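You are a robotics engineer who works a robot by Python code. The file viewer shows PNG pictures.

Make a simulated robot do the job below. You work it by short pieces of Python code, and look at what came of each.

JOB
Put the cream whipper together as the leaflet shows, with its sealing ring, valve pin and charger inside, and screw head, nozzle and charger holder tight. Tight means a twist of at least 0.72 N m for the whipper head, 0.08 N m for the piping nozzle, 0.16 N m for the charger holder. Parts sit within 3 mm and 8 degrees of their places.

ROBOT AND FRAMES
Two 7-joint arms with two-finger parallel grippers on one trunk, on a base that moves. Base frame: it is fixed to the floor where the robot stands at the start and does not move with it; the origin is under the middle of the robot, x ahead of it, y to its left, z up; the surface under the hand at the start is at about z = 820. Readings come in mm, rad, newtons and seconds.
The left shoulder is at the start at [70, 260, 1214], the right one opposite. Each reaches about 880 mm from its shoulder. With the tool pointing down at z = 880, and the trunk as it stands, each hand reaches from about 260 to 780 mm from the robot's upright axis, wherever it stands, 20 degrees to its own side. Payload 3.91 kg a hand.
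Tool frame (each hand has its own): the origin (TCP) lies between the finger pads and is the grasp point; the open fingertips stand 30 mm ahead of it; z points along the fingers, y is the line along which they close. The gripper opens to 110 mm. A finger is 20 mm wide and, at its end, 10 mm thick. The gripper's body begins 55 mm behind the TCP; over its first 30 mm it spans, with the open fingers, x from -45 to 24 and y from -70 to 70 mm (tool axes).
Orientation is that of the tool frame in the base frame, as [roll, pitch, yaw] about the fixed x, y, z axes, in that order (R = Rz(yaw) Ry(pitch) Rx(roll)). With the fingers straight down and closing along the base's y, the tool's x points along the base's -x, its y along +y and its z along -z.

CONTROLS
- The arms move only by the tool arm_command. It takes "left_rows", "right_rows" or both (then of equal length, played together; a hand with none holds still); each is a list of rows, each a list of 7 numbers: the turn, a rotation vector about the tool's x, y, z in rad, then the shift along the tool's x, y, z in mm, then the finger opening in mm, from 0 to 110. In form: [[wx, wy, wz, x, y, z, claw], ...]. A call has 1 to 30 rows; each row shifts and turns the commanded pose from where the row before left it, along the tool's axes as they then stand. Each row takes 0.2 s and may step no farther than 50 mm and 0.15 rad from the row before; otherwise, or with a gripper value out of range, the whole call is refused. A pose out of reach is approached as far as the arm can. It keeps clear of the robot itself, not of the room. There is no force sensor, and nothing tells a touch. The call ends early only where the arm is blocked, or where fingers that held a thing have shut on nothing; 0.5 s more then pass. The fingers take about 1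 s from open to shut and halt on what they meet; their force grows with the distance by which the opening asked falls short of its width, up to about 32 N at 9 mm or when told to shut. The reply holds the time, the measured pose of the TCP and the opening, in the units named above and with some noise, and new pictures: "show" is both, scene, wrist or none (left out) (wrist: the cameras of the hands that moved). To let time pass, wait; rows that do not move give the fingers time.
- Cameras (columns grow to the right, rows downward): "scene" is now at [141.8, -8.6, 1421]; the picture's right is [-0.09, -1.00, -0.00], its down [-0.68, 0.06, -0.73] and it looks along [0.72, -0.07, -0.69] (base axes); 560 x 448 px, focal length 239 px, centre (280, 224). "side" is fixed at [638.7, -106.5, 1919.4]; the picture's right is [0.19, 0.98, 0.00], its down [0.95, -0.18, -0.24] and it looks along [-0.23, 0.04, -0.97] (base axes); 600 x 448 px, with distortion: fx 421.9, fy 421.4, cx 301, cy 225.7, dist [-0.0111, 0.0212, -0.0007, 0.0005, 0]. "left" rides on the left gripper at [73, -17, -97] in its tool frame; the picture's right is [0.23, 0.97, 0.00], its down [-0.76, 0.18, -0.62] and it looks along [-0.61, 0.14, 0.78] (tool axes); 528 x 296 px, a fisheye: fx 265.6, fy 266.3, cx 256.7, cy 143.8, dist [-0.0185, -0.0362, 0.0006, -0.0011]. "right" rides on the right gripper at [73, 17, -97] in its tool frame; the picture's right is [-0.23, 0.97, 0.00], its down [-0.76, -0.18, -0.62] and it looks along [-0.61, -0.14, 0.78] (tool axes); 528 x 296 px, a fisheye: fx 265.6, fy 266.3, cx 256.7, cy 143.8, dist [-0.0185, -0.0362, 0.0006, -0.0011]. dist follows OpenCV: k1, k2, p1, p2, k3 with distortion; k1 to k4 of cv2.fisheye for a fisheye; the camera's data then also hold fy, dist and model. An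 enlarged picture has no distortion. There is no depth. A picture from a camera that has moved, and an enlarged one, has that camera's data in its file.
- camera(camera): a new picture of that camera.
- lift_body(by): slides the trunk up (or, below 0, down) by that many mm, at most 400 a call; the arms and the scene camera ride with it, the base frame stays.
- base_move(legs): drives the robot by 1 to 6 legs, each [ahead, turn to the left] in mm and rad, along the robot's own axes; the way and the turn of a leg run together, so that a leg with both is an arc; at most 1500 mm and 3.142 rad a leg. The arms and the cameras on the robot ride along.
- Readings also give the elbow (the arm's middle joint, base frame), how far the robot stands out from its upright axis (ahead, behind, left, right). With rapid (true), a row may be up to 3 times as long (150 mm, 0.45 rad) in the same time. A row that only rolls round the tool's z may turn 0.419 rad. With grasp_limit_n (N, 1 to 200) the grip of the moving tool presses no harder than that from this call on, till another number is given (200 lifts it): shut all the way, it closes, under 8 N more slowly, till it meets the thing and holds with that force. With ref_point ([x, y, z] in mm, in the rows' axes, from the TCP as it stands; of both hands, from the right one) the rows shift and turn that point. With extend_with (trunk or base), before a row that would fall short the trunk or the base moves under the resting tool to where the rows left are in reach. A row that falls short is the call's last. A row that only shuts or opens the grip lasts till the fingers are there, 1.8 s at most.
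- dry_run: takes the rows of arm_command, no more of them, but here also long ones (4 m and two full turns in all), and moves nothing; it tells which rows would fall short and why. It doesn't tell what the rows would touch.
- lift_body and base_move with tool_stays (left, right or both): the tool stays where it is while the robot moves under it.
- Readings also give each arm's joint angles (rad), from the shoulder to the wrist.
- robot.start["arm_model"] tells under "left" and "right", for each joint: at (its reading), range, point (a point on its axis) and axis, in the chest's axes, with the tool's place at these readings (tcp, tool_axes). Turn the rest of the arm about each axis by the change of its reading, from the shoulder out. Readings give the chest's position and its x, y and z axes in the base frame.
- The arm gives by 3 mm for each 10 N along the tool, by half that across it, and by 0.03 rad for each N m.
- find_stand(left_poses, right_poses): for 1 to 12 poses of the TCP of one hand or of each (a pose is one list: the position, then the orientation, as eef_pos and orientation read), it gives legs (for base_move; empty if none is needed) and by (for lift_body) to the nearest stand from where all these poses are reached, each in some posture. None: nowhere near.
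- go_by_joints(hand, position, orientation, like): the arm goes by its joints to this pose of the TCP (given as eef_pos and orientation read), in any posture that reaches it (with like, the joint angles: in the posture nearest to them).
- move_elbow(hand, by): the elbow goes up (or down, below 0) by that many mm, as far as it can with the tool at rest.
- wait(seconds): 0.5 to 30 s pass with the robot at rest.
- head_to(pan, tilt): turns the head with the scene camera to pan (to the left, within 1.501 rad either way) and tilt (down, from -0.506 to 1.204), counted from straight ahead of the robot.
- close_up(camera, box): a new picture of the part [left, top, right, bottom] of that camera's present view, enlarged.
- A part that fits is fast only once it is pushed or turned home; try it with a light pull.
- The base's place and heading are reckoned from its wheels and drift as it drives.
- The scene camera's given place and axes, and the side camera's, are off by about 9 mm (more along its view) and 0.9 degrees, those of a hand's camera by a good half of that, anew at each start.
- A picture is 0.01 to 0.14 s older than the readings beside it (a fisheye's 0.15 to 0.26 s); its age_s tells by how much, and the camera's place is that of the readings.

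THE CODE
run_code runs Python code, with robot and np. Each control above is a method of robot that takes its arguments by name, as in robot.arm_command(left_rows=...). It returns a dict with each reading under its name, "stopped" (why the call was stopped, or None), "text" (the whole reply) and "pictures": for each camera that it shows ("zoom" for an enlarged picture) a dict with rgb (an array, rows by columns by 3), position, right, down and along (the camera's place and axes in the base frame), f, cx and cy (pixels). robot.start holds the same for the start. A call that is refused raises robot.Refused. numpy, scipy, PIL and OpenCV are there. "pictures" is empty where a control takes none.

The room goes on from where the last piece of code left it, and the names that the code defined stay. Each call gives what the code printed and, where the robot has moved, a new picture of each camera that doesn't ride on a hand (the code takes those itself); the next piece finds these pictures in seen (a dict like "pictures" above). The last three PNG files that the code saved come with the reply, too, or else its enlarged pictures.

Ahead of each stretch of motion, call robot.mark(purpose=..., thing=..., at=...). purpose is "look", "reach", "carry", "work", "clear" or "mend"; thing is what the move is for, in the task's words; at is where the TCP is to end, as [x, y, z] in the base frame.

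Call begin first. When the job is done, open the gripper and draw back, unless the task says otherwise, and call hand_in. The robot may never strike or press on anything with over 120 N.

Request:
begin()

```text
The code runs in /workdir/runs/start0.
time: 0.0
left_eef_pos: [379.8, 79.2, 1206.7]
left_orientation: [-3.141, 0.0, -3.141]
left_gripper_width: 109.9
left_joint angles: [2.478, 0.248, -1.796, 2.065, -1.114, 0.771, -2.813]
left_elbow: [305.7, 325.9, 1503.2]
right_eef_pos: [431.5, -374.9, 1137.1]
right_orientation: [3.141, 0.002, -3.141]
right_gripper_width: 110.0
right_joint angles: [-0.48, 2.391, 0.599, 2.091, -1.129, 0.572, 2.665]
right_elbow: [227.6, -505.6, 1459.1]
trunk travel left (down, up): [-724.0, 216.0]
robot x, y, heading: [4.6, -1.8, 0.0]
stands out: [483.0, 284.0, 392.0, 587.0]
chest position: [1.3, -0.1, 1213.6]
chest axes: [[1.0, 0.0, -0.0001], [0.0, 1.0, 0.0001], [0.0001, -0.0001, 1.0]]
head pan, tilt: [-0.091, 0.756]
at 0 s; pictures: scene, side
```

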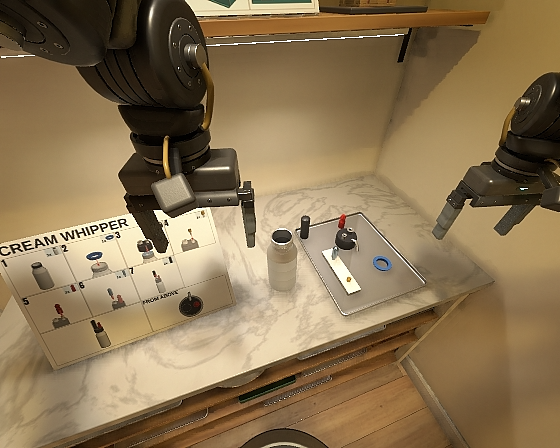

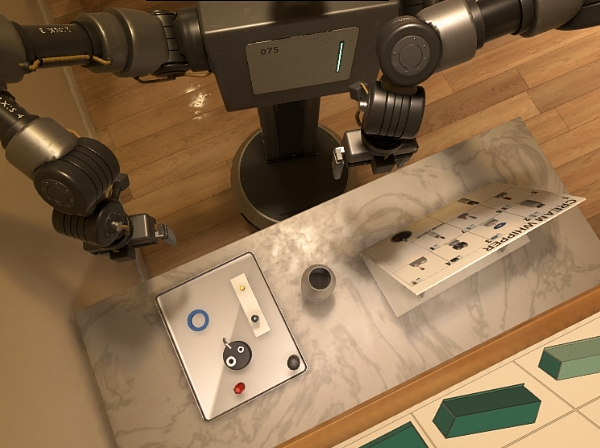

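```python
from PIL import Image
import json
def save(p,name): Image.fromarray(p['rgb']).save(name)
print(robot.start.keys())
print(robot.start['arm_model'])
r=robot.close_up(camera='scene',box=[0,190,240,380]); print(r['text']); save(r['pictures']['zoom'],'a.png'); print({k:v for k,v in r['pictures']['zoom'].items() if k!='rgb'}, r['pictures']['zoom']['rgb'].shape)
r=robot.close_up(camera='scene',box=[255,195,435,325]); save(r['pictures']['zoom'],'b.png')
r=robot.close_up(camera='side',box=[145,245,345,425]); save(r['pictures']['zoom'],'c.png')
```

```text
dict_keys(['stopped', 'text', 'time', 'left_eef_pos', 'left_orientation', 'left_gripper_width', 'left_joint angles', 'left_elbow', 'right_eef_pos', 'right_orientation', 'right_gripper_width', 'right_joint angles', 'right_elbow', 'trunk travel left (down, up)', 'robot x, y, heading', 'stands out', 'chest position', 'chest axes', 'head pan, tilt', 'pictures', 'arm_model'])
{'left': {'at': [2.47767, 0.24853, -1.79577, 2.06403, -1.11422, 0.77144, -2.81295], 'range': [[-1.15192, 2.96706], [-0.40143, 2.56563], [-2.56563, 2.56563], [0.03491, 2.51327], [-1.46608, 1.46608], [-2.00713, 2.00713], [-3.00197, 3.00197]], 'point': [[69.8, 187.9, 0.1], [69.8, 260.3, 0.0], [137.6, 288.2, 86.7], [305.8, 324.1, 290.5], [327.4, 96.8, 238.8], [378.5, 79.4, 183.2], [378.5, 79.4, 128.2]], 'axis': [[0.0, -1.0, 0.0001], [-0.7877, 0.0001, 0.6161], [-0.5972, -0.2461, -0.7634], [0.7341, 0.2161, -0.6438], [-0.6791, 0.2306, -0.6969], [0.3218, 0.9468, -0.0002], [0.0005, 0.0, 1.0]], 'slides': [False, False, False, False, False, False, False], 'tcp': [378.4, 79.4, -6.8], 'tool_axes': [[-1.0, -0.0011, 0.0005], [-0.0011, 1.0, 0.0], [-0.0005, 0.0, -1.0]]}, 'right': {'at': [-0.48066, 2.3918, 0.59882, 2.09125, -1.1301, 0.57317, 2.66477], 'range': [[-1.15192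, 2.96706], [-0.40143, 2.56563], [-2.56563, 2.56563], [0.03491, 2.51327], [-1.46608, 1.46608], [-2.00713, 2.00713], [-3.00197, 3.00197]], 'point': [[69.8, -187.6, 0.1], [69.8, -260.0, 0.1], [108.2, -337.3, 73.8], [226.0, -505.0, 244.4], [393.4, -355.3, 178.1], [430.7, -374.7, 113.0], [430.8, -374.7, 58.0]], 'axis': [[0.0, -1.0, 0.0001], [-0.8868, 0.0001, 0.4622], [0.3383, -0.6814, 0.6491], [-0.2397, 0.6046, 0.7596], [0.746, -0.3861, 0.5427], [0.4597, 0.8881, -0.0001], [0.0004, -0.0003, -1.0]], 'slides': [False, False, False, False, False, False, False], 'tcp': [430.8, -374.7, -77.0], 'tool_axes': [[-1.0, 0.0009, -0.0004], [0.0009, 1.0, -0.0003], [0.0004, -0.0003, -1.0]]}}
2.33 times; it has an f, cx and cy of its own
{'position': array([ 141.8,   -8.6, 1421. ]), 'right': array([-9.110e-02, -9.958e-01, -1.000e-04]), 'down': array([-0.6827,  0.0625, -0.728 ]), 'along': array([ 0.725 , -0.0662, -0.6856]), 'f': 558.7, 'cx': 653.3, 'cy': 81.7, 'age_s': 0.023} (448, 560, 3)
at 0 s; pictures: a.png, b.png, c.png
```

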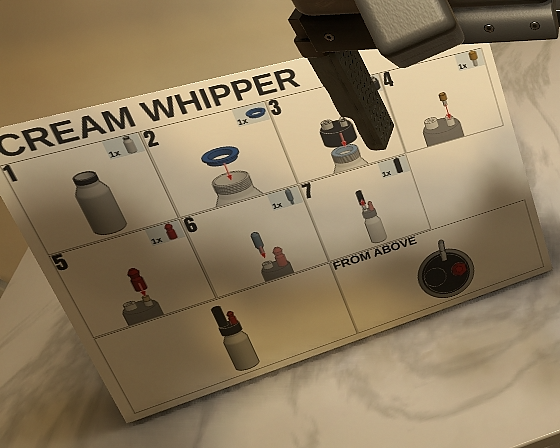

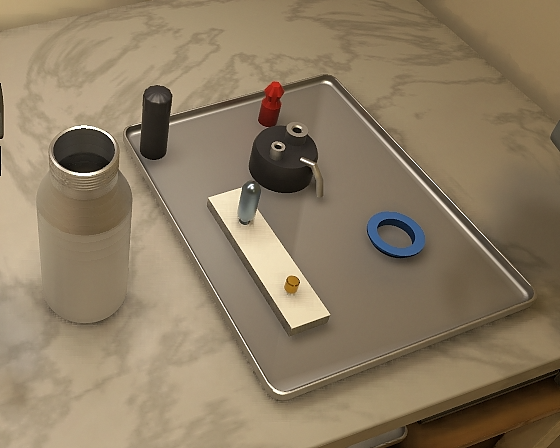

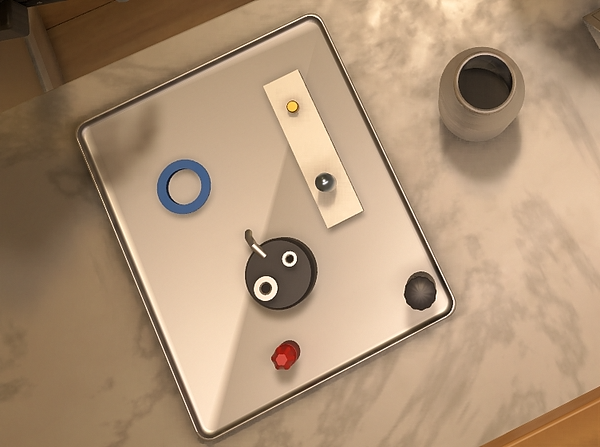

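```python
def zoom(cam,box,name=None,up=1):
    r=robot.close_up(camera=cam,box=box); p=r['pictures']['zoom']
    if name:
        im=Image.fromarray(p['rgb'])
        if up!=1: im=im.resize((int(im.width*up),int(im.height*up)),Image.LANCZOS)
        im.save(name)
    return p
def montage(ps,name,cols=2):
    ims=[Image.fromarray(p['rgb']) if isinstance(p,dict) else p for p in ps]
    w=max(i.width for i in ims);h=max(i.height for i in ims)
    rows=(len(ims)+cols-1)//cols
    M=Image.new('RGB',(w*cols,h*rows))
    for k,i in enumerate(ims): M.paste(i,((k%cols)*w,(k//cols)*h))
    M.save(name)
ps=[zoom('scene',b) for b in ([65,230,135,286],[115,220,185,276],[155,205,225,261],[25,285,95,341])]
montage(ps,'a.png')
ps=[zoom('scene',b) for b in ([80,265,150,321],[125,250,195,306],[65,305,135,361],[155,275,225,331])]
montage(ps,'b.png')
```

```text
at 0 s; pictures: a.png, b.png
```

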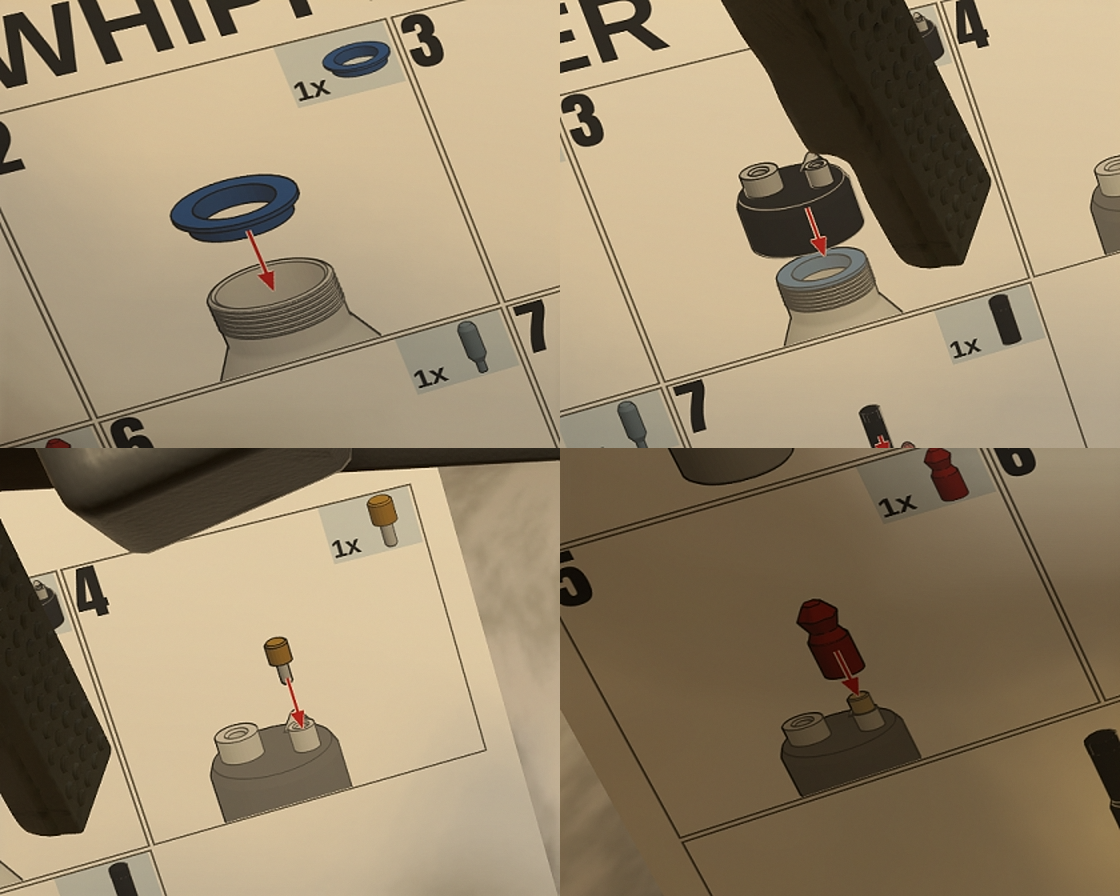

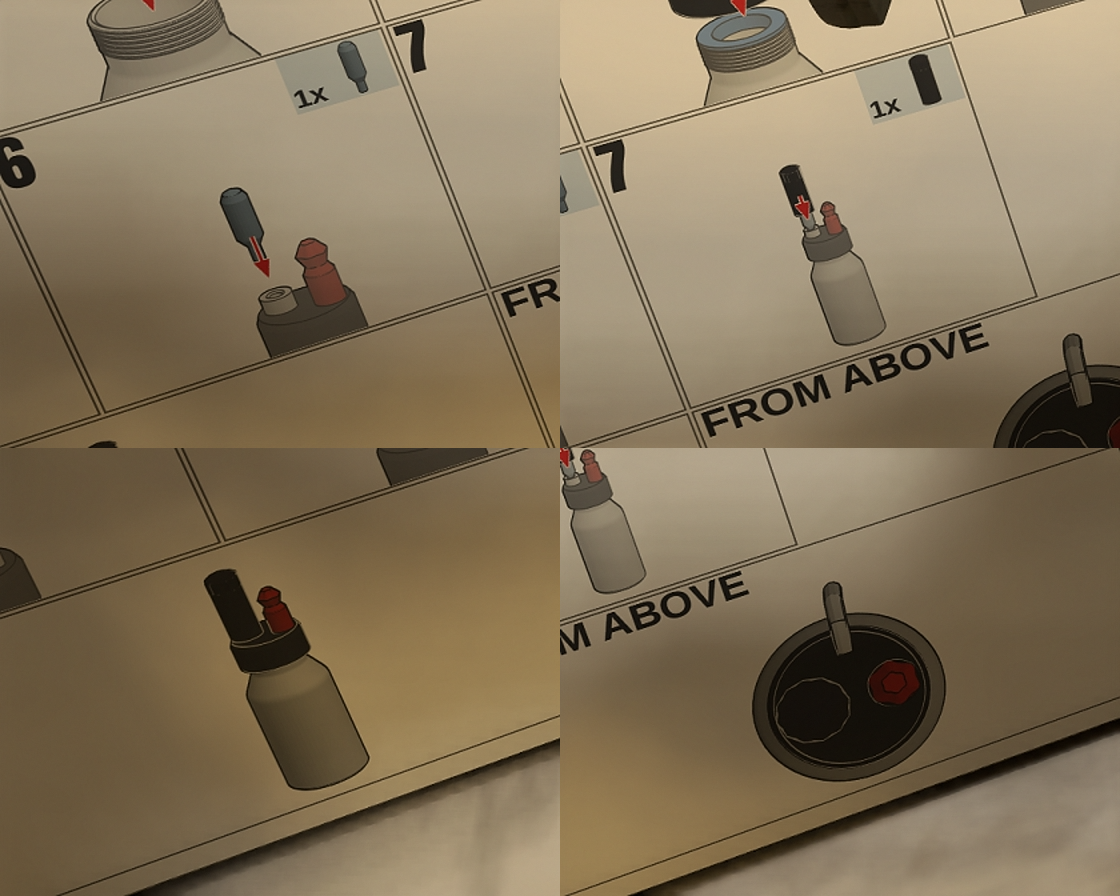

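```python
Z={}
for n,b in dict(bottle=[245,222,335,294],head=[316,208,376,256],ring=[352,240,412,288],holder=[285,208,345,256],pin=[315,245,375,293]).items():
    Z['s_'+n]=zoom('scene',b)
for n,b in dict(bottle=[280,255,360,315],head=[197,325,277,385],ring=[158,290,238,350],holder=[225,345,305,405],pin=[210,275,290,335]).items():
    Z['d_'+n]=zoom('side',b)
montage([Z['s_bottle'],Z['d_bottle'],Z['s_head'],Z['d_head']],'a.png')
montage([Z['s_ring'],Z['d_ring'],Z['s_holder'],Z['d_holder']],'b.png')
montage([Z['s_pin'],Z['d_pin']],'c.png')
for k,p in Z.items(): print(k,p['rgb'].shape,p['f'],p['cx'],p['cy'],p['position'],p['along'], [x for x in p if x not in('rgb','f','cx','cy','position','along')])
```

```text
s_bottle (448, 560, 3) 1489.9 217.8 12.4 [ 141.8   -8.6 1421. ] [ 0.725  -0.0662 -0.6856] ['right', 'down', 'age_s']
s_head (448, 560, 3) 2234.8 -336.0 149.3 [ 141.8   -8.6 1421. ] [ 0.725  -0.0662 -0.6856] ['right', 'down', 'age_s']
s_ring (448, 560, 3) 2234.8 -672.0 -149.3 [ 141.8   -8.6 1421. ] [ 0.725  -0.0662 -0.6856] ['right', 'down', 'age_s']
s_holder (448, 560, 3) 2234.8 -46.7 149.3 [ 141.8   -8.6 1421. ] [ 0.725  -0.0662 -0.6856] ['right', 'down', 'age_s']
s_pin (448, 560, 3) 2234.8 -326.7 -196.0 [ 141.8   -8.6 1421. ] [ 0.725  -0.0662 -0.6856] ['right', 'down', 'age_s']
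d_bottle (447, 600, 3) 3135.4 158.7 -218.4 [ 638.7 -106.5 1919.4] [-0.2314  0.0443 -0.9719] ['right', 'down', 'age_s']
d_head (447, 600, 3) 3122.8 774.8 -736.6 [ 638.7 -106.5 1919.4] [-0.2314  0.0443 -0.9719] ['right', 'down', 'age_s']
d_ring (447, 600, 3) 3127.0 1064.6 -478.0 [ 638.7 -106.5 1919.4] [-0.2314  0.0443 -0.9719] ['right', 'down', 'age_s']
d_holder (447, 600, 3) 3122.8 567.2 -885.3 [ 638.7 -106.5 1919.4] [-0.2314  0.0443 -0.9719] ['right', 'down', 'age_s']
d_pin (447, 600, 3) 3127.0 678.5 -366.2 [ 638.7 -106.5 1919.4] [-0.2314  0.0443 -0.9719] ['right', 'down', 'age_s']
at 0 s; pictures: a.png, b.png, c.png
```

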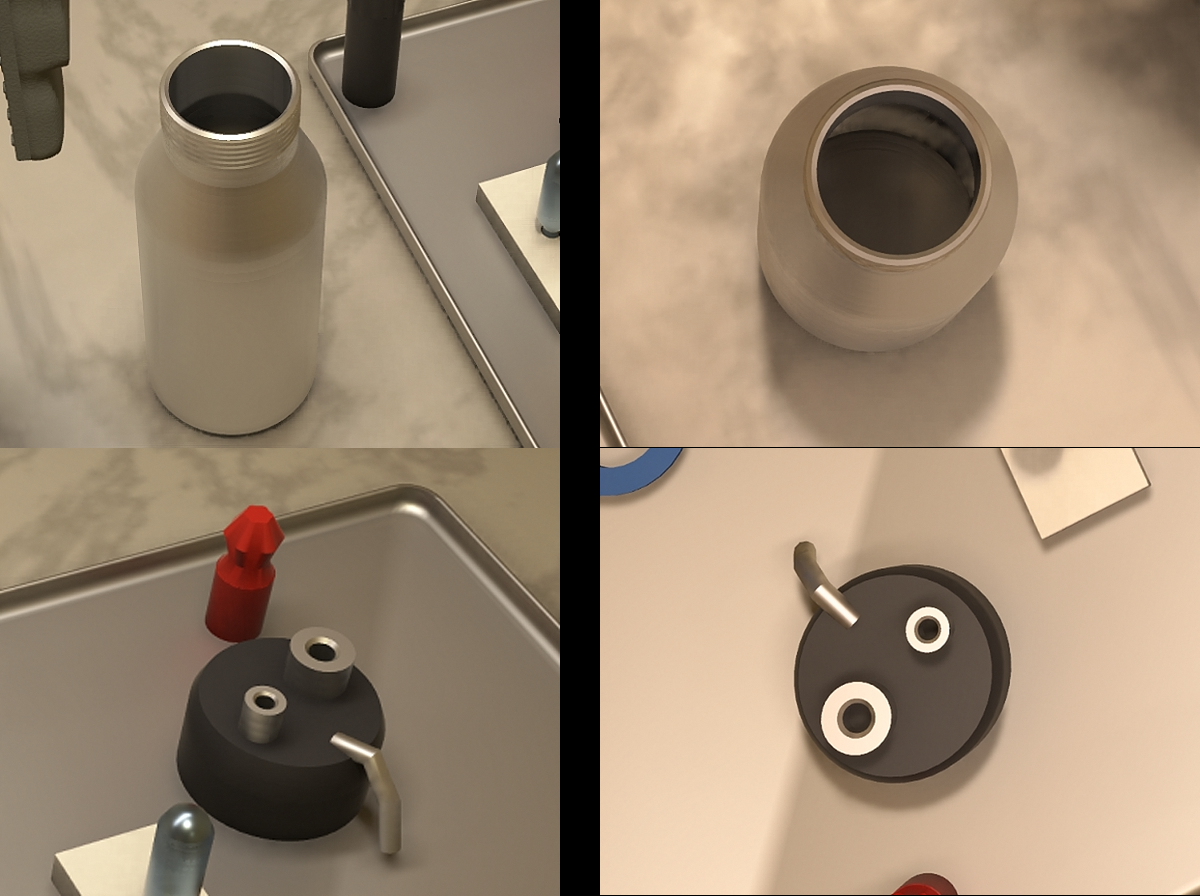

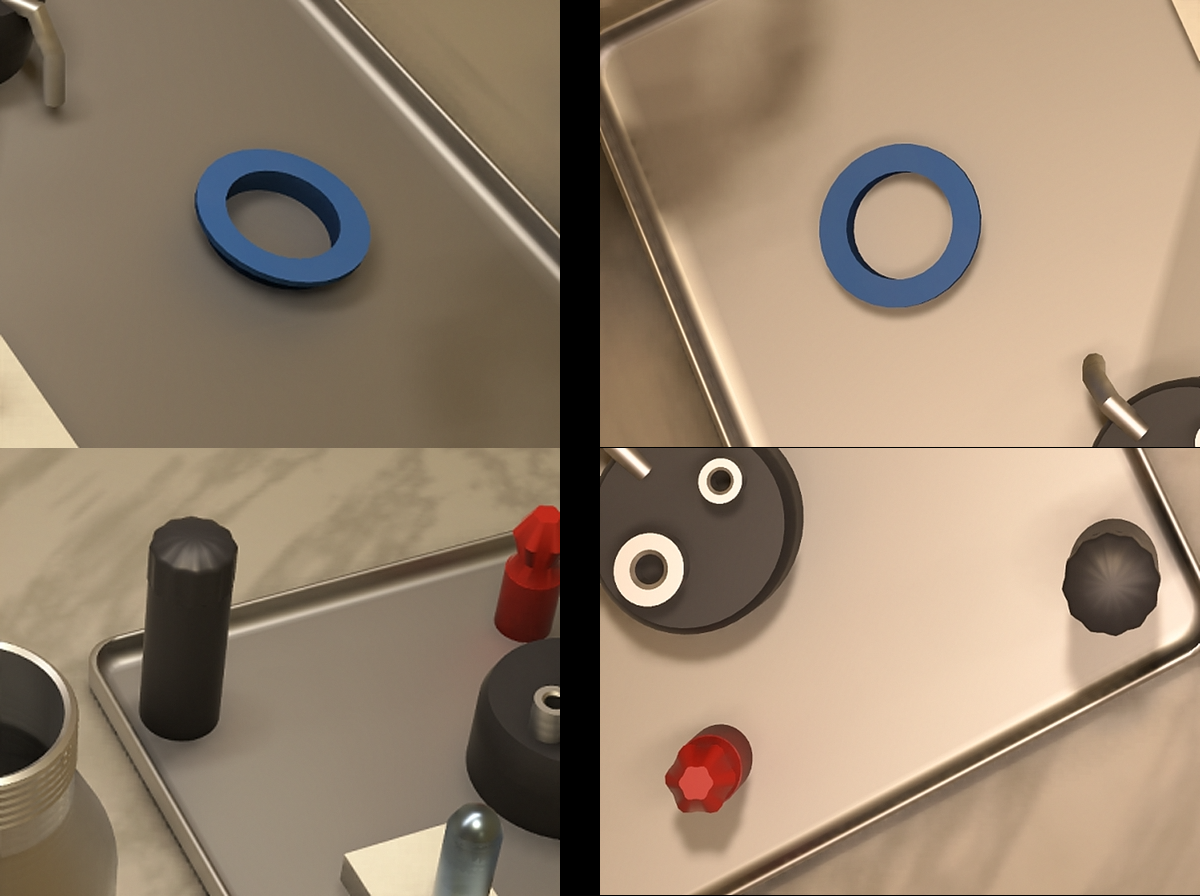

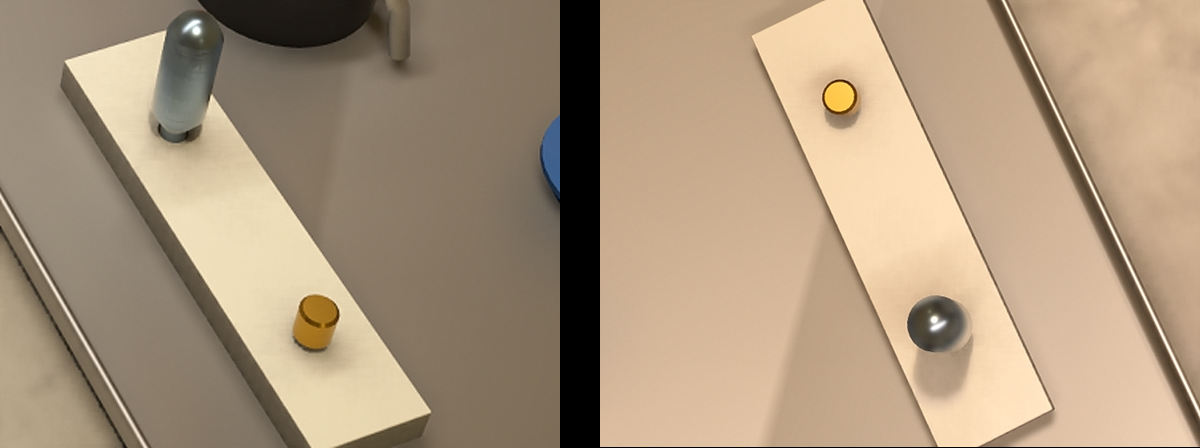

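```python
import cv2
from scipy.spatial.transform import Rotation as Rot
from scipy.optimize import least_squares
np.set_printoptions(precision=3,suppress=True,linewidth=160)
def camR(p):
    M=np.array([p['right'],p['down'],p['along']],float).T
    u,s,vt=np.linalg.svd(M); return u@vt
def ray(p,u,v):
    d=camR(p)@np.array([(u-p['cx'])/p['f'],(v-p['cy'])/p.get('fy',p['f']),1.]); return np.array(p['position'],float),d/np.linalg.norm(d)
def tri(rays):
    A=np.zeros((3,3));b=np.zeros(3)
    for o,d in rays:
        M=np.eye(3)-np.outer(d,d);A+=M;b+=M@o
    X=np.linalg.solve(A,b)
    return X,[np.linalg.norm(np.cross(X-o,d)) for o,d in rays]
def onz(p,u,v,z):
    o,d=ray(p,u,v); return o+d*(z-o[2])/d[2]
def proj(p,X):
    c=(np.atleast_2d(X)-p['position'])@camR(p)
    return np.c_[c[:,0]/c[:,2]*p['f']+p['cx'],c[:,1]/c[:,2]*p.get('fy',p['f'])+p['cy']]
pts={'bottle':(('s_bottle',230,89),('d_bottle',298,175)),
'bigport':(('s_head',322,650-448),('d_head',256,718-448)),
'smallport':(('s_head',265,701-448),('d_head',327.5,629-448)),
'ring':(('s_ring',283,215),('d_ring',300,225)),
'holder':(('s_holder',194,535-448),('d_holder',511,582-448)),
'nozzle':(('s_head',258,514-448),('d_holder',95,783-448)),
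'pin':(('s_pin',319,308),('d_pin',240,96.5)),
'charger':(('s_pin',197,22),('d_pin',336,324)),
'c1':(('s_pin',431,411),('d_pin',152,37)),
'c2':(('s_pin',65,61),('d_pin',452,408)),
}
for k,v in pts.items(): print(k,tri([ray(Z[a],u,w) for a,u,w in v]))
L=robot.camera(camera='left')['pictures']['left'];Rr=robot.camera(camera='right')['pictures']['right']
print({k:v for k,v in Rr.items() if k!='rgb'})
montage([L,Rr],'a.png')
```

```text
bottle (array([543.618, -48.439, 999.781]), [np.float64(1.6520624254949772), np.float64(1.6520624254949647)])
bigport (array([ 682.911, -288.802,  864.174]), [np.float64(3.4138812366698903), np.float64(3.4138812366699107)])
smallport (array([ 660.097, -261.687,  864.228]), [np.float64(3.211925606315952), np.float64(3.2119256063158397)])
ring (array([ 570.037, -363.196,  822.975]), [np.float64(3.429629236214468), np.float64(3.4296292362146357)])
holder (array([ 712.305, -141.531,  904.625]), [np.float64(3.1398267968976152), np.float64(3.1398267968976303)])
nozzle (array([ 749.043, -283.17 ,  871.055]), [np.float64(3.7546558951567426), np.float64(3.7546558951565983)])
pin (array([ 513.188, -237.611,  842.514]), [np.float64(2.374785843028569), np.float64(2.374785843028625)])
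charger (array([ 595.888, -214.418,  882.483]), [np.float64(3.1147669467378534), np.float64(3.114766946737791)])
c1 (array([ 484.998, -266.62 ,  826.185]), [np.float64(2.521078846178212), np.float64(2.521078846178173)])
c2 (array([ 628.672, -185.789,  827.731]), [np.float64(2.998505912100367), np.float64(2.9985059121004074)])
{'position': array([ 357.3, -356.8, 1235. ]), 'right': array([0.227, 0.974, 0.001]), 'down': array([ 0.762, -0.178,  0.623]), 'along': array([ 0.607, -0.14 , -0.783]), 'f': 265.6, 'cx': 256.7, 'cy': 143.8, 'fy': 266.3, 'dist': array([-0.018, -0.036,  0.001, -0.001]), 'model': 'fisheye', 'age_s': 0.17}
at 0 s; pictures: a.png
```

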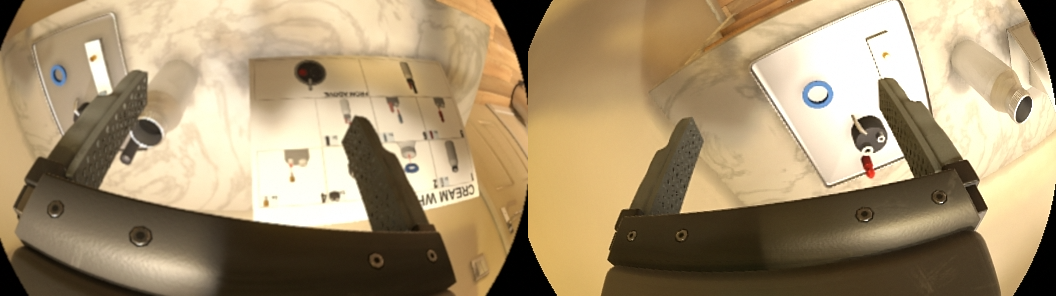

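```python
S0=robot.start['pictures']['scene'];D0=robot.start['pictures']['side']
for n,(u,v) in dict(front_right=(495,283),back_right=(376,172),front_mid=(240,373),front_left=(30,445),leaf_r=(235,305),leaf_l=(55,372)).items(): print(n,onz(S0,u,v,815))
for n,(u,v) in dict(front_right=(74,311),front_left=(520,118),leaf_r=(359,251),leaf_back=(397,317),edge=(240,238)).items(): print(n,onz(D0,u,v,815))
print('leaf top r',tri([ray(S0,211,209),ray(D0,416,294)]))
def eul(R): return Rot.from_matrix(R).as_euler('xyz')
def Rdown(yaw): # yaw 0: camera side towards robot
    return Rot.from_euler('z',yaw).as_matrix()@np.diag([-1.,1,-1])
def Rside(az,inc):
    return Rot.from_euler('z',az).as_matrix()@Rot.from_euler('y',-(np.pi/2-inc)).as_matrix()@np.diag([-1.,1,-1])
P=lambda p,R:[float(x) for x in list(p)+list(eul(R))]
rp=[P(p,Rdown(0)) for p in [(570,-363,850),(544,-48,1020),(544,-48,1210),(672,-276,855),(513,-238,860),(749,-283,865),(749,-283,960),(712,-141,910),(712,-141,1050)]]
for az,inc in [(-0.3,0.5),(-0.6,0.5),(-0.9,0.5),(-0.6,0.3)]:
    r=robot.find_stand(right_poses=rp,left_poses=[P((544,-48,890),Rside(az,inc))]); print(az,inc,r['text'])
```

```text
front_right [ 474.498 -670.696  815.   ]
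back_right [1103.102 -559.059  815.   ]
front_mid [309.597  65.415 815.   ]
front_left [226.549 451.832 815.   ]
leaf_r [474.177  83.817 815.   ]
leaf_l [349.14  476.168 815.   ]
front_right [ 487.711 -671.012  815.   ]
front_left [181.138 621.387 815.   ]
leaf_r [472.674  82.069 815.   ]
leaf_back [658.361 139.863 815.   ]
edge [ 378.346 -222.76   815.   ]
leaf top r (array([ 617.042,  129.99 , 1040.089]), [np.float64(9.014537238985215), np.float64(9.01453723898526)])
-0.3 0.5 legs: [[0.0, 0.524]]
by: -100.0
-0.6 0.5 legs: [[0.0, 0.524]]
by: -100.0
-0.9 0.5 legs: [[0.0, 0.524]]
by: -100.0
-0.6 0.3 legs: [[0.0, 0.524]]
by: -100.0
at 0 s; pictures: scene, side
```

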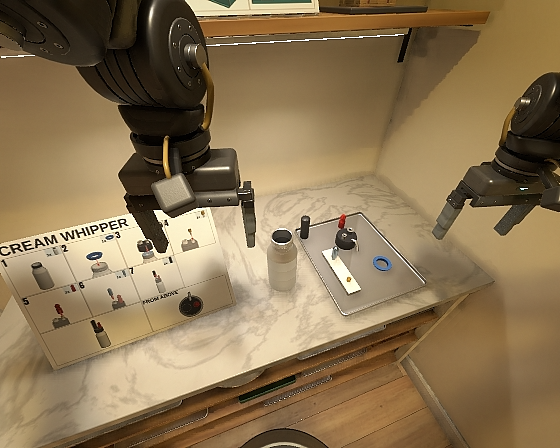

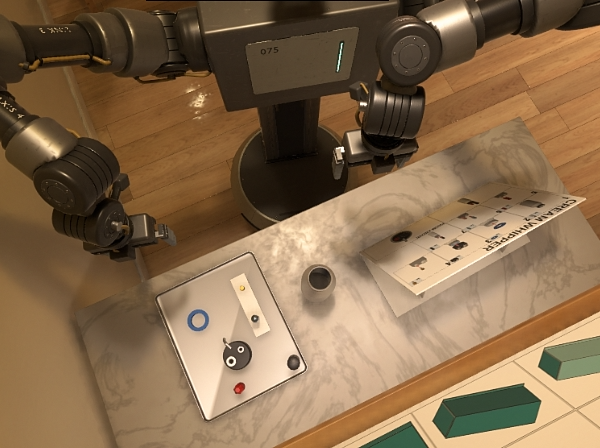

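```python
AM=robot.start['arm_model']
def fk(hand,q,allpts=False):
    m=AM[hand];R=np.eye(3);t=np.zeros(3);pts=[];axs=[]
    for i in range(7):
        a=np.array(m['axis'][i]);a=a/np.linalg.norm(a);p=np.array(m['point'][i])
        pts.append(R@p+t);axs.append(R@a)
        Ri=Rot.from_rotvec(a*(q[i]-m['at'][i])).as_matrix();ti=p-Ri@p
        t=R@ti+t;R=R@Ri
    p=R@np.array(m['tcp'])+t;Rt=R@np.array(m['tool_axes']).T
    return (p,Rt,np.array(pts),np.array(axs)) if allpts else (p,Rt)
def ik(hand,p,R,q0,chest=(1.3,-0.1,1213.6),hd=0.,w=0.3):
    C=Rot.from_euler('z',hd).as_matrix();pc=C.T@(np.array(p,float)-chest);Rc=C.T@R
    lo,hi=np.array(AM[hand]['range']).T
    q0=np.clip(q0,lo+1e-3,hi-1e-3)
    def f(q):
        a,b=fk(hand,q);return np.r_[a-pc,300*Rot.from_matrix(Rc.T@b).as_rotvec(),w*(q-q0)]
    s=least_squares(f,q0,bounds=(lo,hi),max_nfev=60)
    return s.x,np.linalg.norm(s.fun[:6]),np.min(np.minimum(s.x-lo,hi-s.x))
for h in('left','right'):
    p,R,pts,axs=fk(h,np.zeros(7),True);print(h,p,R,pts,axs,sep='\n')
qR=np.array(robot.start['right_joint angles']);qL=np.array(robot.start['left_joint angles'])
tg=[(570,-363,850),(544,-48,1020),(544,-48,1210),(672,-276,855),(513,-238,860),(749,-283,865),(749,-283,930),(712,-141,910),(712,-141,1000)]
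for hd,dz in[(0,0),(0,-100),(0.23,0),(0.23,-100)]:
    print(hd,dz)
    for t in tg:
        q,e,m=ik('right',t,Rdown(0),qR,(1.3,0,1213.6+dz),hd);print('  ',t,q,round(e,1),round(m,2))
```

```text
left
[  69.773  260.269 -877.773]
[[-1. -0.  0.]
 [-0.  1.  0.]
 [-0.  0. -1.]]
[[  69.8    187.9      0.1  ]
 [  69.743  260.3      0.166]
 [  69.774  260.249 -113.378]
 [ 100.793  260.24  -378.241]
 [  69.759  260.229 -610.278]
 [  69.798  260.259 -687.773]
 [  69.782  260.255 -742.773]]
[[ 0. -1.  0.]
 [ 1.  0.  0.]
 [-0.  0.  1.]
 [ 0. -1. -0.]
 [ 1.  0.  0.]
 [ 0. -1. -0.]
 [-0. -0.  1.]]
right
[  69.744 -260.15  -877.818]
[[-1.  0.  0.]
 [ 0.  1. -0.]
 [-0. -0. -1.]]
[[  69.8   -187.6      0.1  ]
 [  69.803 -260.       0.101]
 [  69.822 -260.065 -113.396]
 [ 100.875 -260.075 -378.236]
 [  69.813 -260.134 -610.322]
 [  69.839 -260.081 -687.818]
 [  69.784 -260.149 -742.818]]
[[ 0. -1.  0.]
 [-1.  0. -0.]
 [ 0. -0. -1.]
 [-0. -1.  0.]
 [-1.  0. -0.]
 [-0. -1.  0.]
 [ 0. -0. -1.]]
0 0
   (570, -363, 850) [-1.152  2.566  0.412  1.687 -0.56   0.229  2.612] 47.1 0.0
   (544, -48, 1020) [-1.152  2.566  1.233  1.987 -1.033  0.234  3.002] 147.1 0.0
   (544, -48, 1210) [-1.015  2.566  1.543  1.889 -1.329  0.481  3.002] 150.4 0.0
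   (672, -276, 855) [-1.152  2.566  0.598  1.628 -0.617  0.239  2.624] 130.0 0.0
   (513, -238, 860) [-1.152  2.566  0.64   1.979 -0.697  0.056  2.843] 70.5 0.0
   (749, -283, 865) [-1.152  2.566  0.614  1.506 -0.598  0.289  2.563] 170.6 0.0
   (749, -283, 930) [-1.152  2.566  0.744  1.441 -0.754  0.335  2.506] 144.4 0.0
   (712, -141, 910) [-1.152  2.566  0.856  1.688 -0.728  0.209  2.715] 190.5 0.0
   (712, -141, 1000) [-1.152  2.566  1.049  1.625 -0.934  0.262  2.678] 165.5 0.0
0 -100
   (570, -363, 850) [-1.118  2.566  0.652  1.585 -0.907  0.367  2.528] 0.0 0.0
   (544, -48, 1020) [-1.152  2.566  1.493  1.934 -1.27   0.341  3.002] 141.2 0.0
   (544, -48, 1210) [-0.828  2.566  1.518  1.825 -1.327  0.633  3.002] 169.5 0.0
   (672, -276, 855) [-1.152  2.566  0.834  1.528 -0.907  0.321  2.544] 88.2 0.0
   (513, -238, 860) [-1.152  2.566  0.951  1.939 -1.048  0.185  2.88 ] 23.1 0.0
   (749, -283, 865) [-1.152  2.566  0.824  1.403 -0.851  0.352  2.466] 134.2 0.0
   (749, -283, 930) [-1.152  2.566  0.99   1.33  -1.048  0.362  2.38 ] 123.0 0.0
   (712, -141, 910) [-1.152  2.566  1.072  1.617 -0.959  0.267  2.672] 163.7 0.0
   (712, -141, 1000) [-1.152  2.566  1.287  1.549 -1.181  0.293  2.613] 157.5 0.0
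0.23 0
   (570, -363, 850) [-1.152  2.307  0.355  1.725 -0.653  0.155  2.59 ] 0.0 0.0
   (544, -48, 1020) [-1.152  2.566  1.188  1.859 -1.217  0.32   3.002] 65.9 0.0
   (544, -48, 1210) [-0.899  2.566  1.382  1.794 -1.466  0.584  3.002] 68.1 0.0
   (672, -276, 855) [-1.152  2.566  0.307  1.544 -0.492  0.339  2.759] 42.3 0.0
   (513, -238, 860) [-1.152  2.537  0.414  2.025 -0.618 -0.025  2.998] 0.0 0.0
   (749, -283, 865) [-1.152  2.566  0.316  1.381 -0.485  0.438  2.693] 79.5 0.0
   (749, -283, 930) [-1.152  2.566  0.463  1.266 -0.707  0.531  2.573] 48.6 0.0
   (712, -141, 910) [-1.152  2.566  0.688  1.557 -0.767  0.305  2.795] 88.4 0.0
   (712, -141, 1000) [-1.152  2.566  0.938  1.448 -1.084  0.362  2.681] 61.6 0.0
0.23 -100
   (570, -363, 850) [-0.901  2.238  0.43   1.813 -0.92   0.254  2.562] 0.0 0.25
   (544, -48, 1020) [-1.112  2.566  1.433  1.814 -1.466  0.419  3.002] 57.7 0.0
   (544, -48, 1210) [-0.7    2.566  1.344  1.751 -1.466  0.724  3.002] 93.6 0.0
   (672, -276, 855) [-1.111  2.556  0.538  1.417 -0.858  0.483  2.609] 0.0 0.01
   (513, -238, 860) [-1.016  2.353  0.739  2.118 -1.026  0.122  3.002] 0.0 0.0
   (749, -283, 865) [-1.152  2.566  0.564  1.195 -0.864  0.562  2.478] 37.7 0.0
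   (749, -283, 930) [-1.152  2.566  0.787  1.052 -1.19   0.553  2.266] 29.2 0.0
   (712, -141, 910) [-1.152  2.566  0.969  1.435 -1.122  0.364  2.666] 60.0 0.0
   (712, -141, 1000) [-1.152  2.566  1.256  1.314 -1.455  0.336  2.526] 57.7 0.0
at 0 s; pictures: none, as the robot has not moved
```

```python
rng=np.random.default_rng(0)
def ikc(hand,p,R,q0,chest=(1.3,-0.1,1213.6),hd=0.):
    # ik that keeps away from the joint limits
    C=Rot.from_euler('z',hd).as_matrix();pc=C.T@(np.array(p,float)-chest);Rc=C.T@R
    lo,hi=np.array(AM[hand]['range']).T;mid=(lo+hi)/2;half=(hi-lo)/2
    q0=np.clip(q0,lo+1e-3,hi-1e-3)
    def f(q):
        a,b=fk(hand,q);return np.r_[a-pc,300*Rot.from_matrix(Rc.T@b).as_rotvec(),3*((q-mid)/half)[:6]**3]
    s=least_squares(f,q0,bounds=(lo,hi),max_nfev=150)
    el=C@fk(hand,s.x,True)[2][3]+chest
    return s.x,np.linalg.norm(s.fun[:6]),np.min(np.minimum(s.x-lo,hi-s.x)[:6]),el
import time;t0=time.time()
seeds=[[2.5,0.5,1.8,2.0,-1.1,0.77,2.8],[1.5,0.8,-1.5,1.5,0,1.2,0],[1.5,0.8,1.5,1.5,0,1.2,0],[0.8,0.2,0,1.0,0,-1.6,0],[2.6,0.75,-2.5,2.0,-1.1,0.57,2.6]]
for hd,dz in[(0,0)]:
    for t in tg:
        print(t)
        for s in seeds:
            q,e,m,el=ikc('right',t,Rdown(0),s,(1.3,0,1213.6+dz),hd);print('  ',q,round(e,1),round(m,2),el.round())
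print(time.time()-t0)
```

```text
(570, -363, 850)
   [ 1.881 -0.025  2.566  1.648  0.61   0.191  3.002] 55.9 0.0 [ 440. -268. 1305.]
   [ 1.266  0.343 -2.566  0.035  1.466  2.007 -2.013] 119.6 0.0 [ 409. -371. 1080.]
   [ 1.881 -0.025  2.566  1.648  0.61   0.191  3.002] 55.9 0.0 [ 440. -268. 1305.]
   [ 0.541  0.106  0.174  1.501  0.    -2.007 -0.204] 24.6 0.0 [ 291. -305.  908.]
   [ 1.611  0.67  -2.043  1.419 -1.133  0.097  2.333] 0.0 0.33 [ 385. -474. 1212.]
(544, -48, 1020)
   [ 2.254 -0.401  2.566  2.101  1.033  0.059  3.002] 200.3 0.0 [ 363. -128. 1418.]
   [ 1.538 -0.241 -2.566  0.11   1.466  2.007 -1.37 ] 104.8 0.0 [ 433. -153. 1176.]
   [ 2.254 -0.401  2.566  2.101  1.033  0.059  3.002] 200.3 0.0 [ 363. -128. 1418.]
   [ 0.778 -0.305 -0.296  1.386  0.    -2.007  0.421] 124.6 0.0 [ 344. -138.  979.]
   [ 1.928  0.064 -1.931  1.501 -1.26   0.38   3.002] 0.1 0.21 [ 430. -255. 1336.]
(544, -48, 1210)
   [ 1.775 -0.401  2.566  0.035 -1.302  2.007  2.172] 170.7 0.0 [ 424. -128. 1260.]
   [ 2.098 -0.152 -2.566  0.662  1.466  1.985 -1.199] 54.4 0.0 [ 405. -186. 1378.]
   [ 1.498 -0.401 -0.044  2.513  0.024  2.007  0.422] 415.4 0.0 [ 420. -111. 1219.]
   [ 1.828 -0.33   0.416  0.035 -0.843 -2.007  1.22 ] 118.7 0.0 [ 414. -149. 1333.]
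   [ 2.406 -0.052 -2.21   1.356 -1.099  0.953  2.932] 0.1 0.35 [ 337. -216. 1480.]
(672, -276, 855)
   [ 1.858 -0.118  2.566  1.488  0.663  0.202  3.002] 136.6 0.0 [ 441. -232. 1296.]
   [ 1.334  0.189 -2.566  0.035  1.466  2.007 -1.853] 124.7 0.0 [ 429. -315. 1101.]
   [ 1.858 -0.118  2.566  1.488  0.663  0.202  3.002] 136.6 0.0 [ 441. -232. 1296.]
   [ 0.829  0.036 -0.102  1.05   0.323 -1.891 -0.265] 0.0 0.12 [ 371. -271.  981.]
   [ 1.558  0.234 -2.129  0.764 -1.152  0.385  2.187] 0.0 0.31 [ 445. -322. 1193.]
(513, -238, 860)
   [ 1.936 -0.275  2.566  1.991  0.747 -0.067  3.002] 85.1 0.0 [ 425. -173. 1321.]
   [ 1.238  0.129 -2.566  0.035  1.466  2.007 -1.801] 152.7 0.0 [ 419. -292. 1066.]
   [ 1.936 -0.275  2.566  1.991  0.747 -0.067  3.002] 85.1 0.0 [ 425. -173. 1321.]
   [ 0.35  -0.017 -0.047  1.783  0.001 -2.007  0.049] 58.7 0.0 [ 230. -252.  869.]
   [ 1.665  0.515 -2.073  1.761 -1.108 -0.002  2.795] 0.0 0.36 [ 414. -423. 1231.]
(749, -283, 865)
   [ 1.818 -0.09   2.566  1.256  0.609  0.32   3.002] 169.0 0.0 [ 444. -243. 1281.]
   [ 1.383  0.194 -2.566  0.035  1.466  2.007 -1.854] 158.8 0.0 [ 434. -317. 1118.]
   [ 1.818 -0.09   2.566  1.256  0.609  0.32   3.002] 169.0 0.0 [ 444. -243. 1281.]
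   [ 1.253  0.032  0.011  0.195 -0.001 -1.439 -0.033] 5.1 0.16 [ 440. -273. 1125.]
   [ 1.513  0.045 -2.566  0.366 -0.903  0.838  2.264] 30.5 0.0 [ 448. -260. 1166.]
(749, -283, 930)
   [ 1.933 -0.102  2.566  1.307  0.612  0.397  3.002] 164.0 0.0 [ 434. -238. 1324.]
   [ 1.451  0.193 -2.566  0.035  1.466  2.007 -1.848] 126.1 0.0 [ 440. -316. 1143.]
   [ 1.397 -0.173  2.566  0.035 -0.337  1.521  3.002] 176.0 0.0 [ 437. -212. 1123.]
   [ 1.247  0.05   0.036  0.413 -0.201 -1.663  0.141] 0.0 0.34 [ 439. -280. 1123.]
   [ 1.628  0.048 -2.566  0.416 -1.004  0.883  2.212] 26.4 0.0 [ 451. -262. 1209.]
(712, -141, 910)
   [ 1.951 -0.292  2.566  1.548  0.757  0.135  3.002] 209.0 0.0 [ 422. -167. 1326.]
   [ 1.421 -0.012 -2.566  0.035  1.466  2.007 -1.644] 122.6 0.0 [ 441. -239. 1132.]
   [ 1.413 -0.336  2.566  0.035 -1.466  2.007  1.994] 116.6 0.0 [ 425. -151. 1131.]
   [ 1.217 -0.098  0.032  0.405 -0.88  -1.653  0.958] 0.0 0.3 [ 435. -224. 1112.]
   [ 1.608 -0.166 -2.566  0.446 -1.     0.88   2.446] 7.1 0.0 [ 442. -181. 1202.]
(712, -141, 1000)
   [ 1.514 -0.34   2.566  0.035 -1.466  2.007  1.99 ] 77.2 0.0 [ 431. -150. 1167.]
   [ 1.524 -0.023 -2.566  0.035  1.466  2.007 -1.626] 80.4 0.0 [ 447. -235. 1170.]
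   [ 1.514 -0.34   2.566  0.035 -1.466  2.007  1.99 ] 77.2 0.0 [ 431. -150. 1167.]
   [ 1.163 -0.154 -0.23   0.819  0.362 -2.007 -0.1  ] 0.1 0.0 [ 425. -195. 1094.]
   [ 1.777 -0.16  -2.566  0.525 -1.094  0.968  2.407] 7.0 0.0 [ 439. -183. 1264.]
2.9311702251434326
at 0 s; pictures: none, as the robot has not moved
```

```python
sA=[2.0,0.3,-2.1,1.5,-1.1,0.4,0];sC=[-0.6,2.2,0.7,1.8,-1.1,0.4,0]
def ik6(hand,p,q0,chest,hd,zdir=(0,0,-1)):
    C=Rot.from_euler('z',hd).as_matrix();pc=C.T@(np.array(p,float)-chest);zc=C.T@np.array(zdir,float)
    lo,hi=np.array(AM[hand]['range'])[:6].T;mid=(lo+hi)/2;half=(hi-lo)/2
    def f(q):
        a,b=fk(hand,np.r_[q,0]);return np.r_[a-pc,300*(b[:,2]-zc),3*((q-mid)/half)**5]
    s=least_squares(f,np.clip(q0[:6],lo+1e-3,hi-1e-3),bounds=(lo,hi),max_nfev=100)
    a,b,pts,_=fk(hand,np.r_[s.x,0],True);xx=C@b[:,0]
    return s.x,np.linalg.norm(s.fun[:6]),np.min(np.minimum(s.x-lo,hi-s.x)),C@pts[3]+chest,np.arctan2(-xx[1],-xx[0])
for nm,s in(('A',sA),('C',sC)):
  for hd in ((0,0.15,0.3,0.45) if nm=='A' else (0.4,0.55,0.7,0.85)):
    for dz in(0,-80,-160):
        res=[ik6('right',t,s,(1.3,0,1213.6+dz),hd) for t in tg]
        print(nm,hd,dz,[ (round(float(r[2]),2) if r[1]<0.5 else -round(float(r[1]))) for r in res])
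```

```text
A 0 0 [0.33, 0.36, 0.33, 0.29, 0.34, -30, -26, -7, -7]
A 0 -80 [0.28, 0.36, 0.16, 0.27, 0.32, -26, -29, -6, -15]
A 0 -160 [0.25, 0.34, -21, 0.24, 0.31, -30, -39, -14, -32]
A 0.15 0 [0.31, 0.35, 0.31, 0.31, 0.32, -2, 0.02, 0.27, 0.24]
A 0.15 -80 [0.25, 0.34, 0.22, 0.27, 0.29, 0.02, -3, 0.25, 0.13]
A 0.15 -160 [0.19, 0.32, -15, 0.23, 0.27, -5, -15, 0.15, -9]
A 0.3 0 [0.28, 0.33, 0.27, 0.31, 0.29, 0.28, 0.23, 0.29, 0.24]
A 0.3 -80 [0.18, 0.31, 0.22, 0.25, 0.24, 0.22, 0.18, 0.25, 0.2]
A 0.3 -160 [0.1, 0.29, -7, 0.2, 0.2, 0.17, 0.02, 0.21, 0.05]
A 0.45 0 [0.25, 0.29, 0.22, 0.29, 0.25, 0.28, 0.22, 0.28, 0.22]
A 0.45 -80 [0.02, 0.27, 0.17, 0.2, 0.15, 0.2, 0.14, 0.22, 0.17]
A 0.45 -160 [-28, 0.24, -6, 0.12, 0.08, 0.13, 0.05, 0.18, 0.06]
C 0.4 0 [0.22, 0.0, -9, 0.0, 0.1, -30, 0.0, -19, 0.01]
C 0.4 -80 [0.52, 0.0, -39, 0.17, 0.26, 0.03, 0.11, 0.01, 0.0]
C 0.4 -160 [0.44, -1, -76, 0.25, 0.23, 0.11, 0.06, 0.0, -14]
C 0.55 0 [0.14, 0.16, 0.07, 0.14, 0.27, 0.0, 0.18, 0.07, 0.2]
C 0.55 -80 [0.52, 0.16, -6, 0.4, 0.17, 0.21, 0.31, 0.2, 0.17]
C 0.55 -160 [0.46, 0.1, -51, 0.4, 0.13, 0.3, 0.24, 0.18, 0.07]
C 0.7 0 [0.58, 0.2, 0.16, 0.5, 0.22, 0.2, 0.45, 0.25, 0.38]
C 0.7 -80 [0.49, 0.23, 0.02, 0.59, 0.11, 0.5, 0.46, 0.38, 0.3]
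C 0.7 -160 [0.4, 0.2, -37, 0.46, 0.06, 0.44, 0.34, 0.31, 0.19]
C 0.85 0 [0.56, 0.09, 0.2, 0.72, 0.19, 0.63, 0.63, 0.59, 0.48]
C 0.85 -80 [0.39, 0.12, 0.04, 0.57, 0.08, 0.6, 0.5, 0.49, 0.36]
C 0.85 -160 [0.26, 0.23, -35, 0.44, 0.03, 0.47, 0.37, 0.38, 0.24]
at 0 s; pictures: none, as the robot has not moved
```

```python
W1=zoom('side',[0,0,300,224]);W2=zoom('side',[0,200,300,424]);W3=zoom('scene',[330,240,560,424]);W4=zoom('scene',[300,0,560,208])
montage([W1,W2,W3,W4],'a.png')
```

```text
at 0 s; pictures: a.png
```

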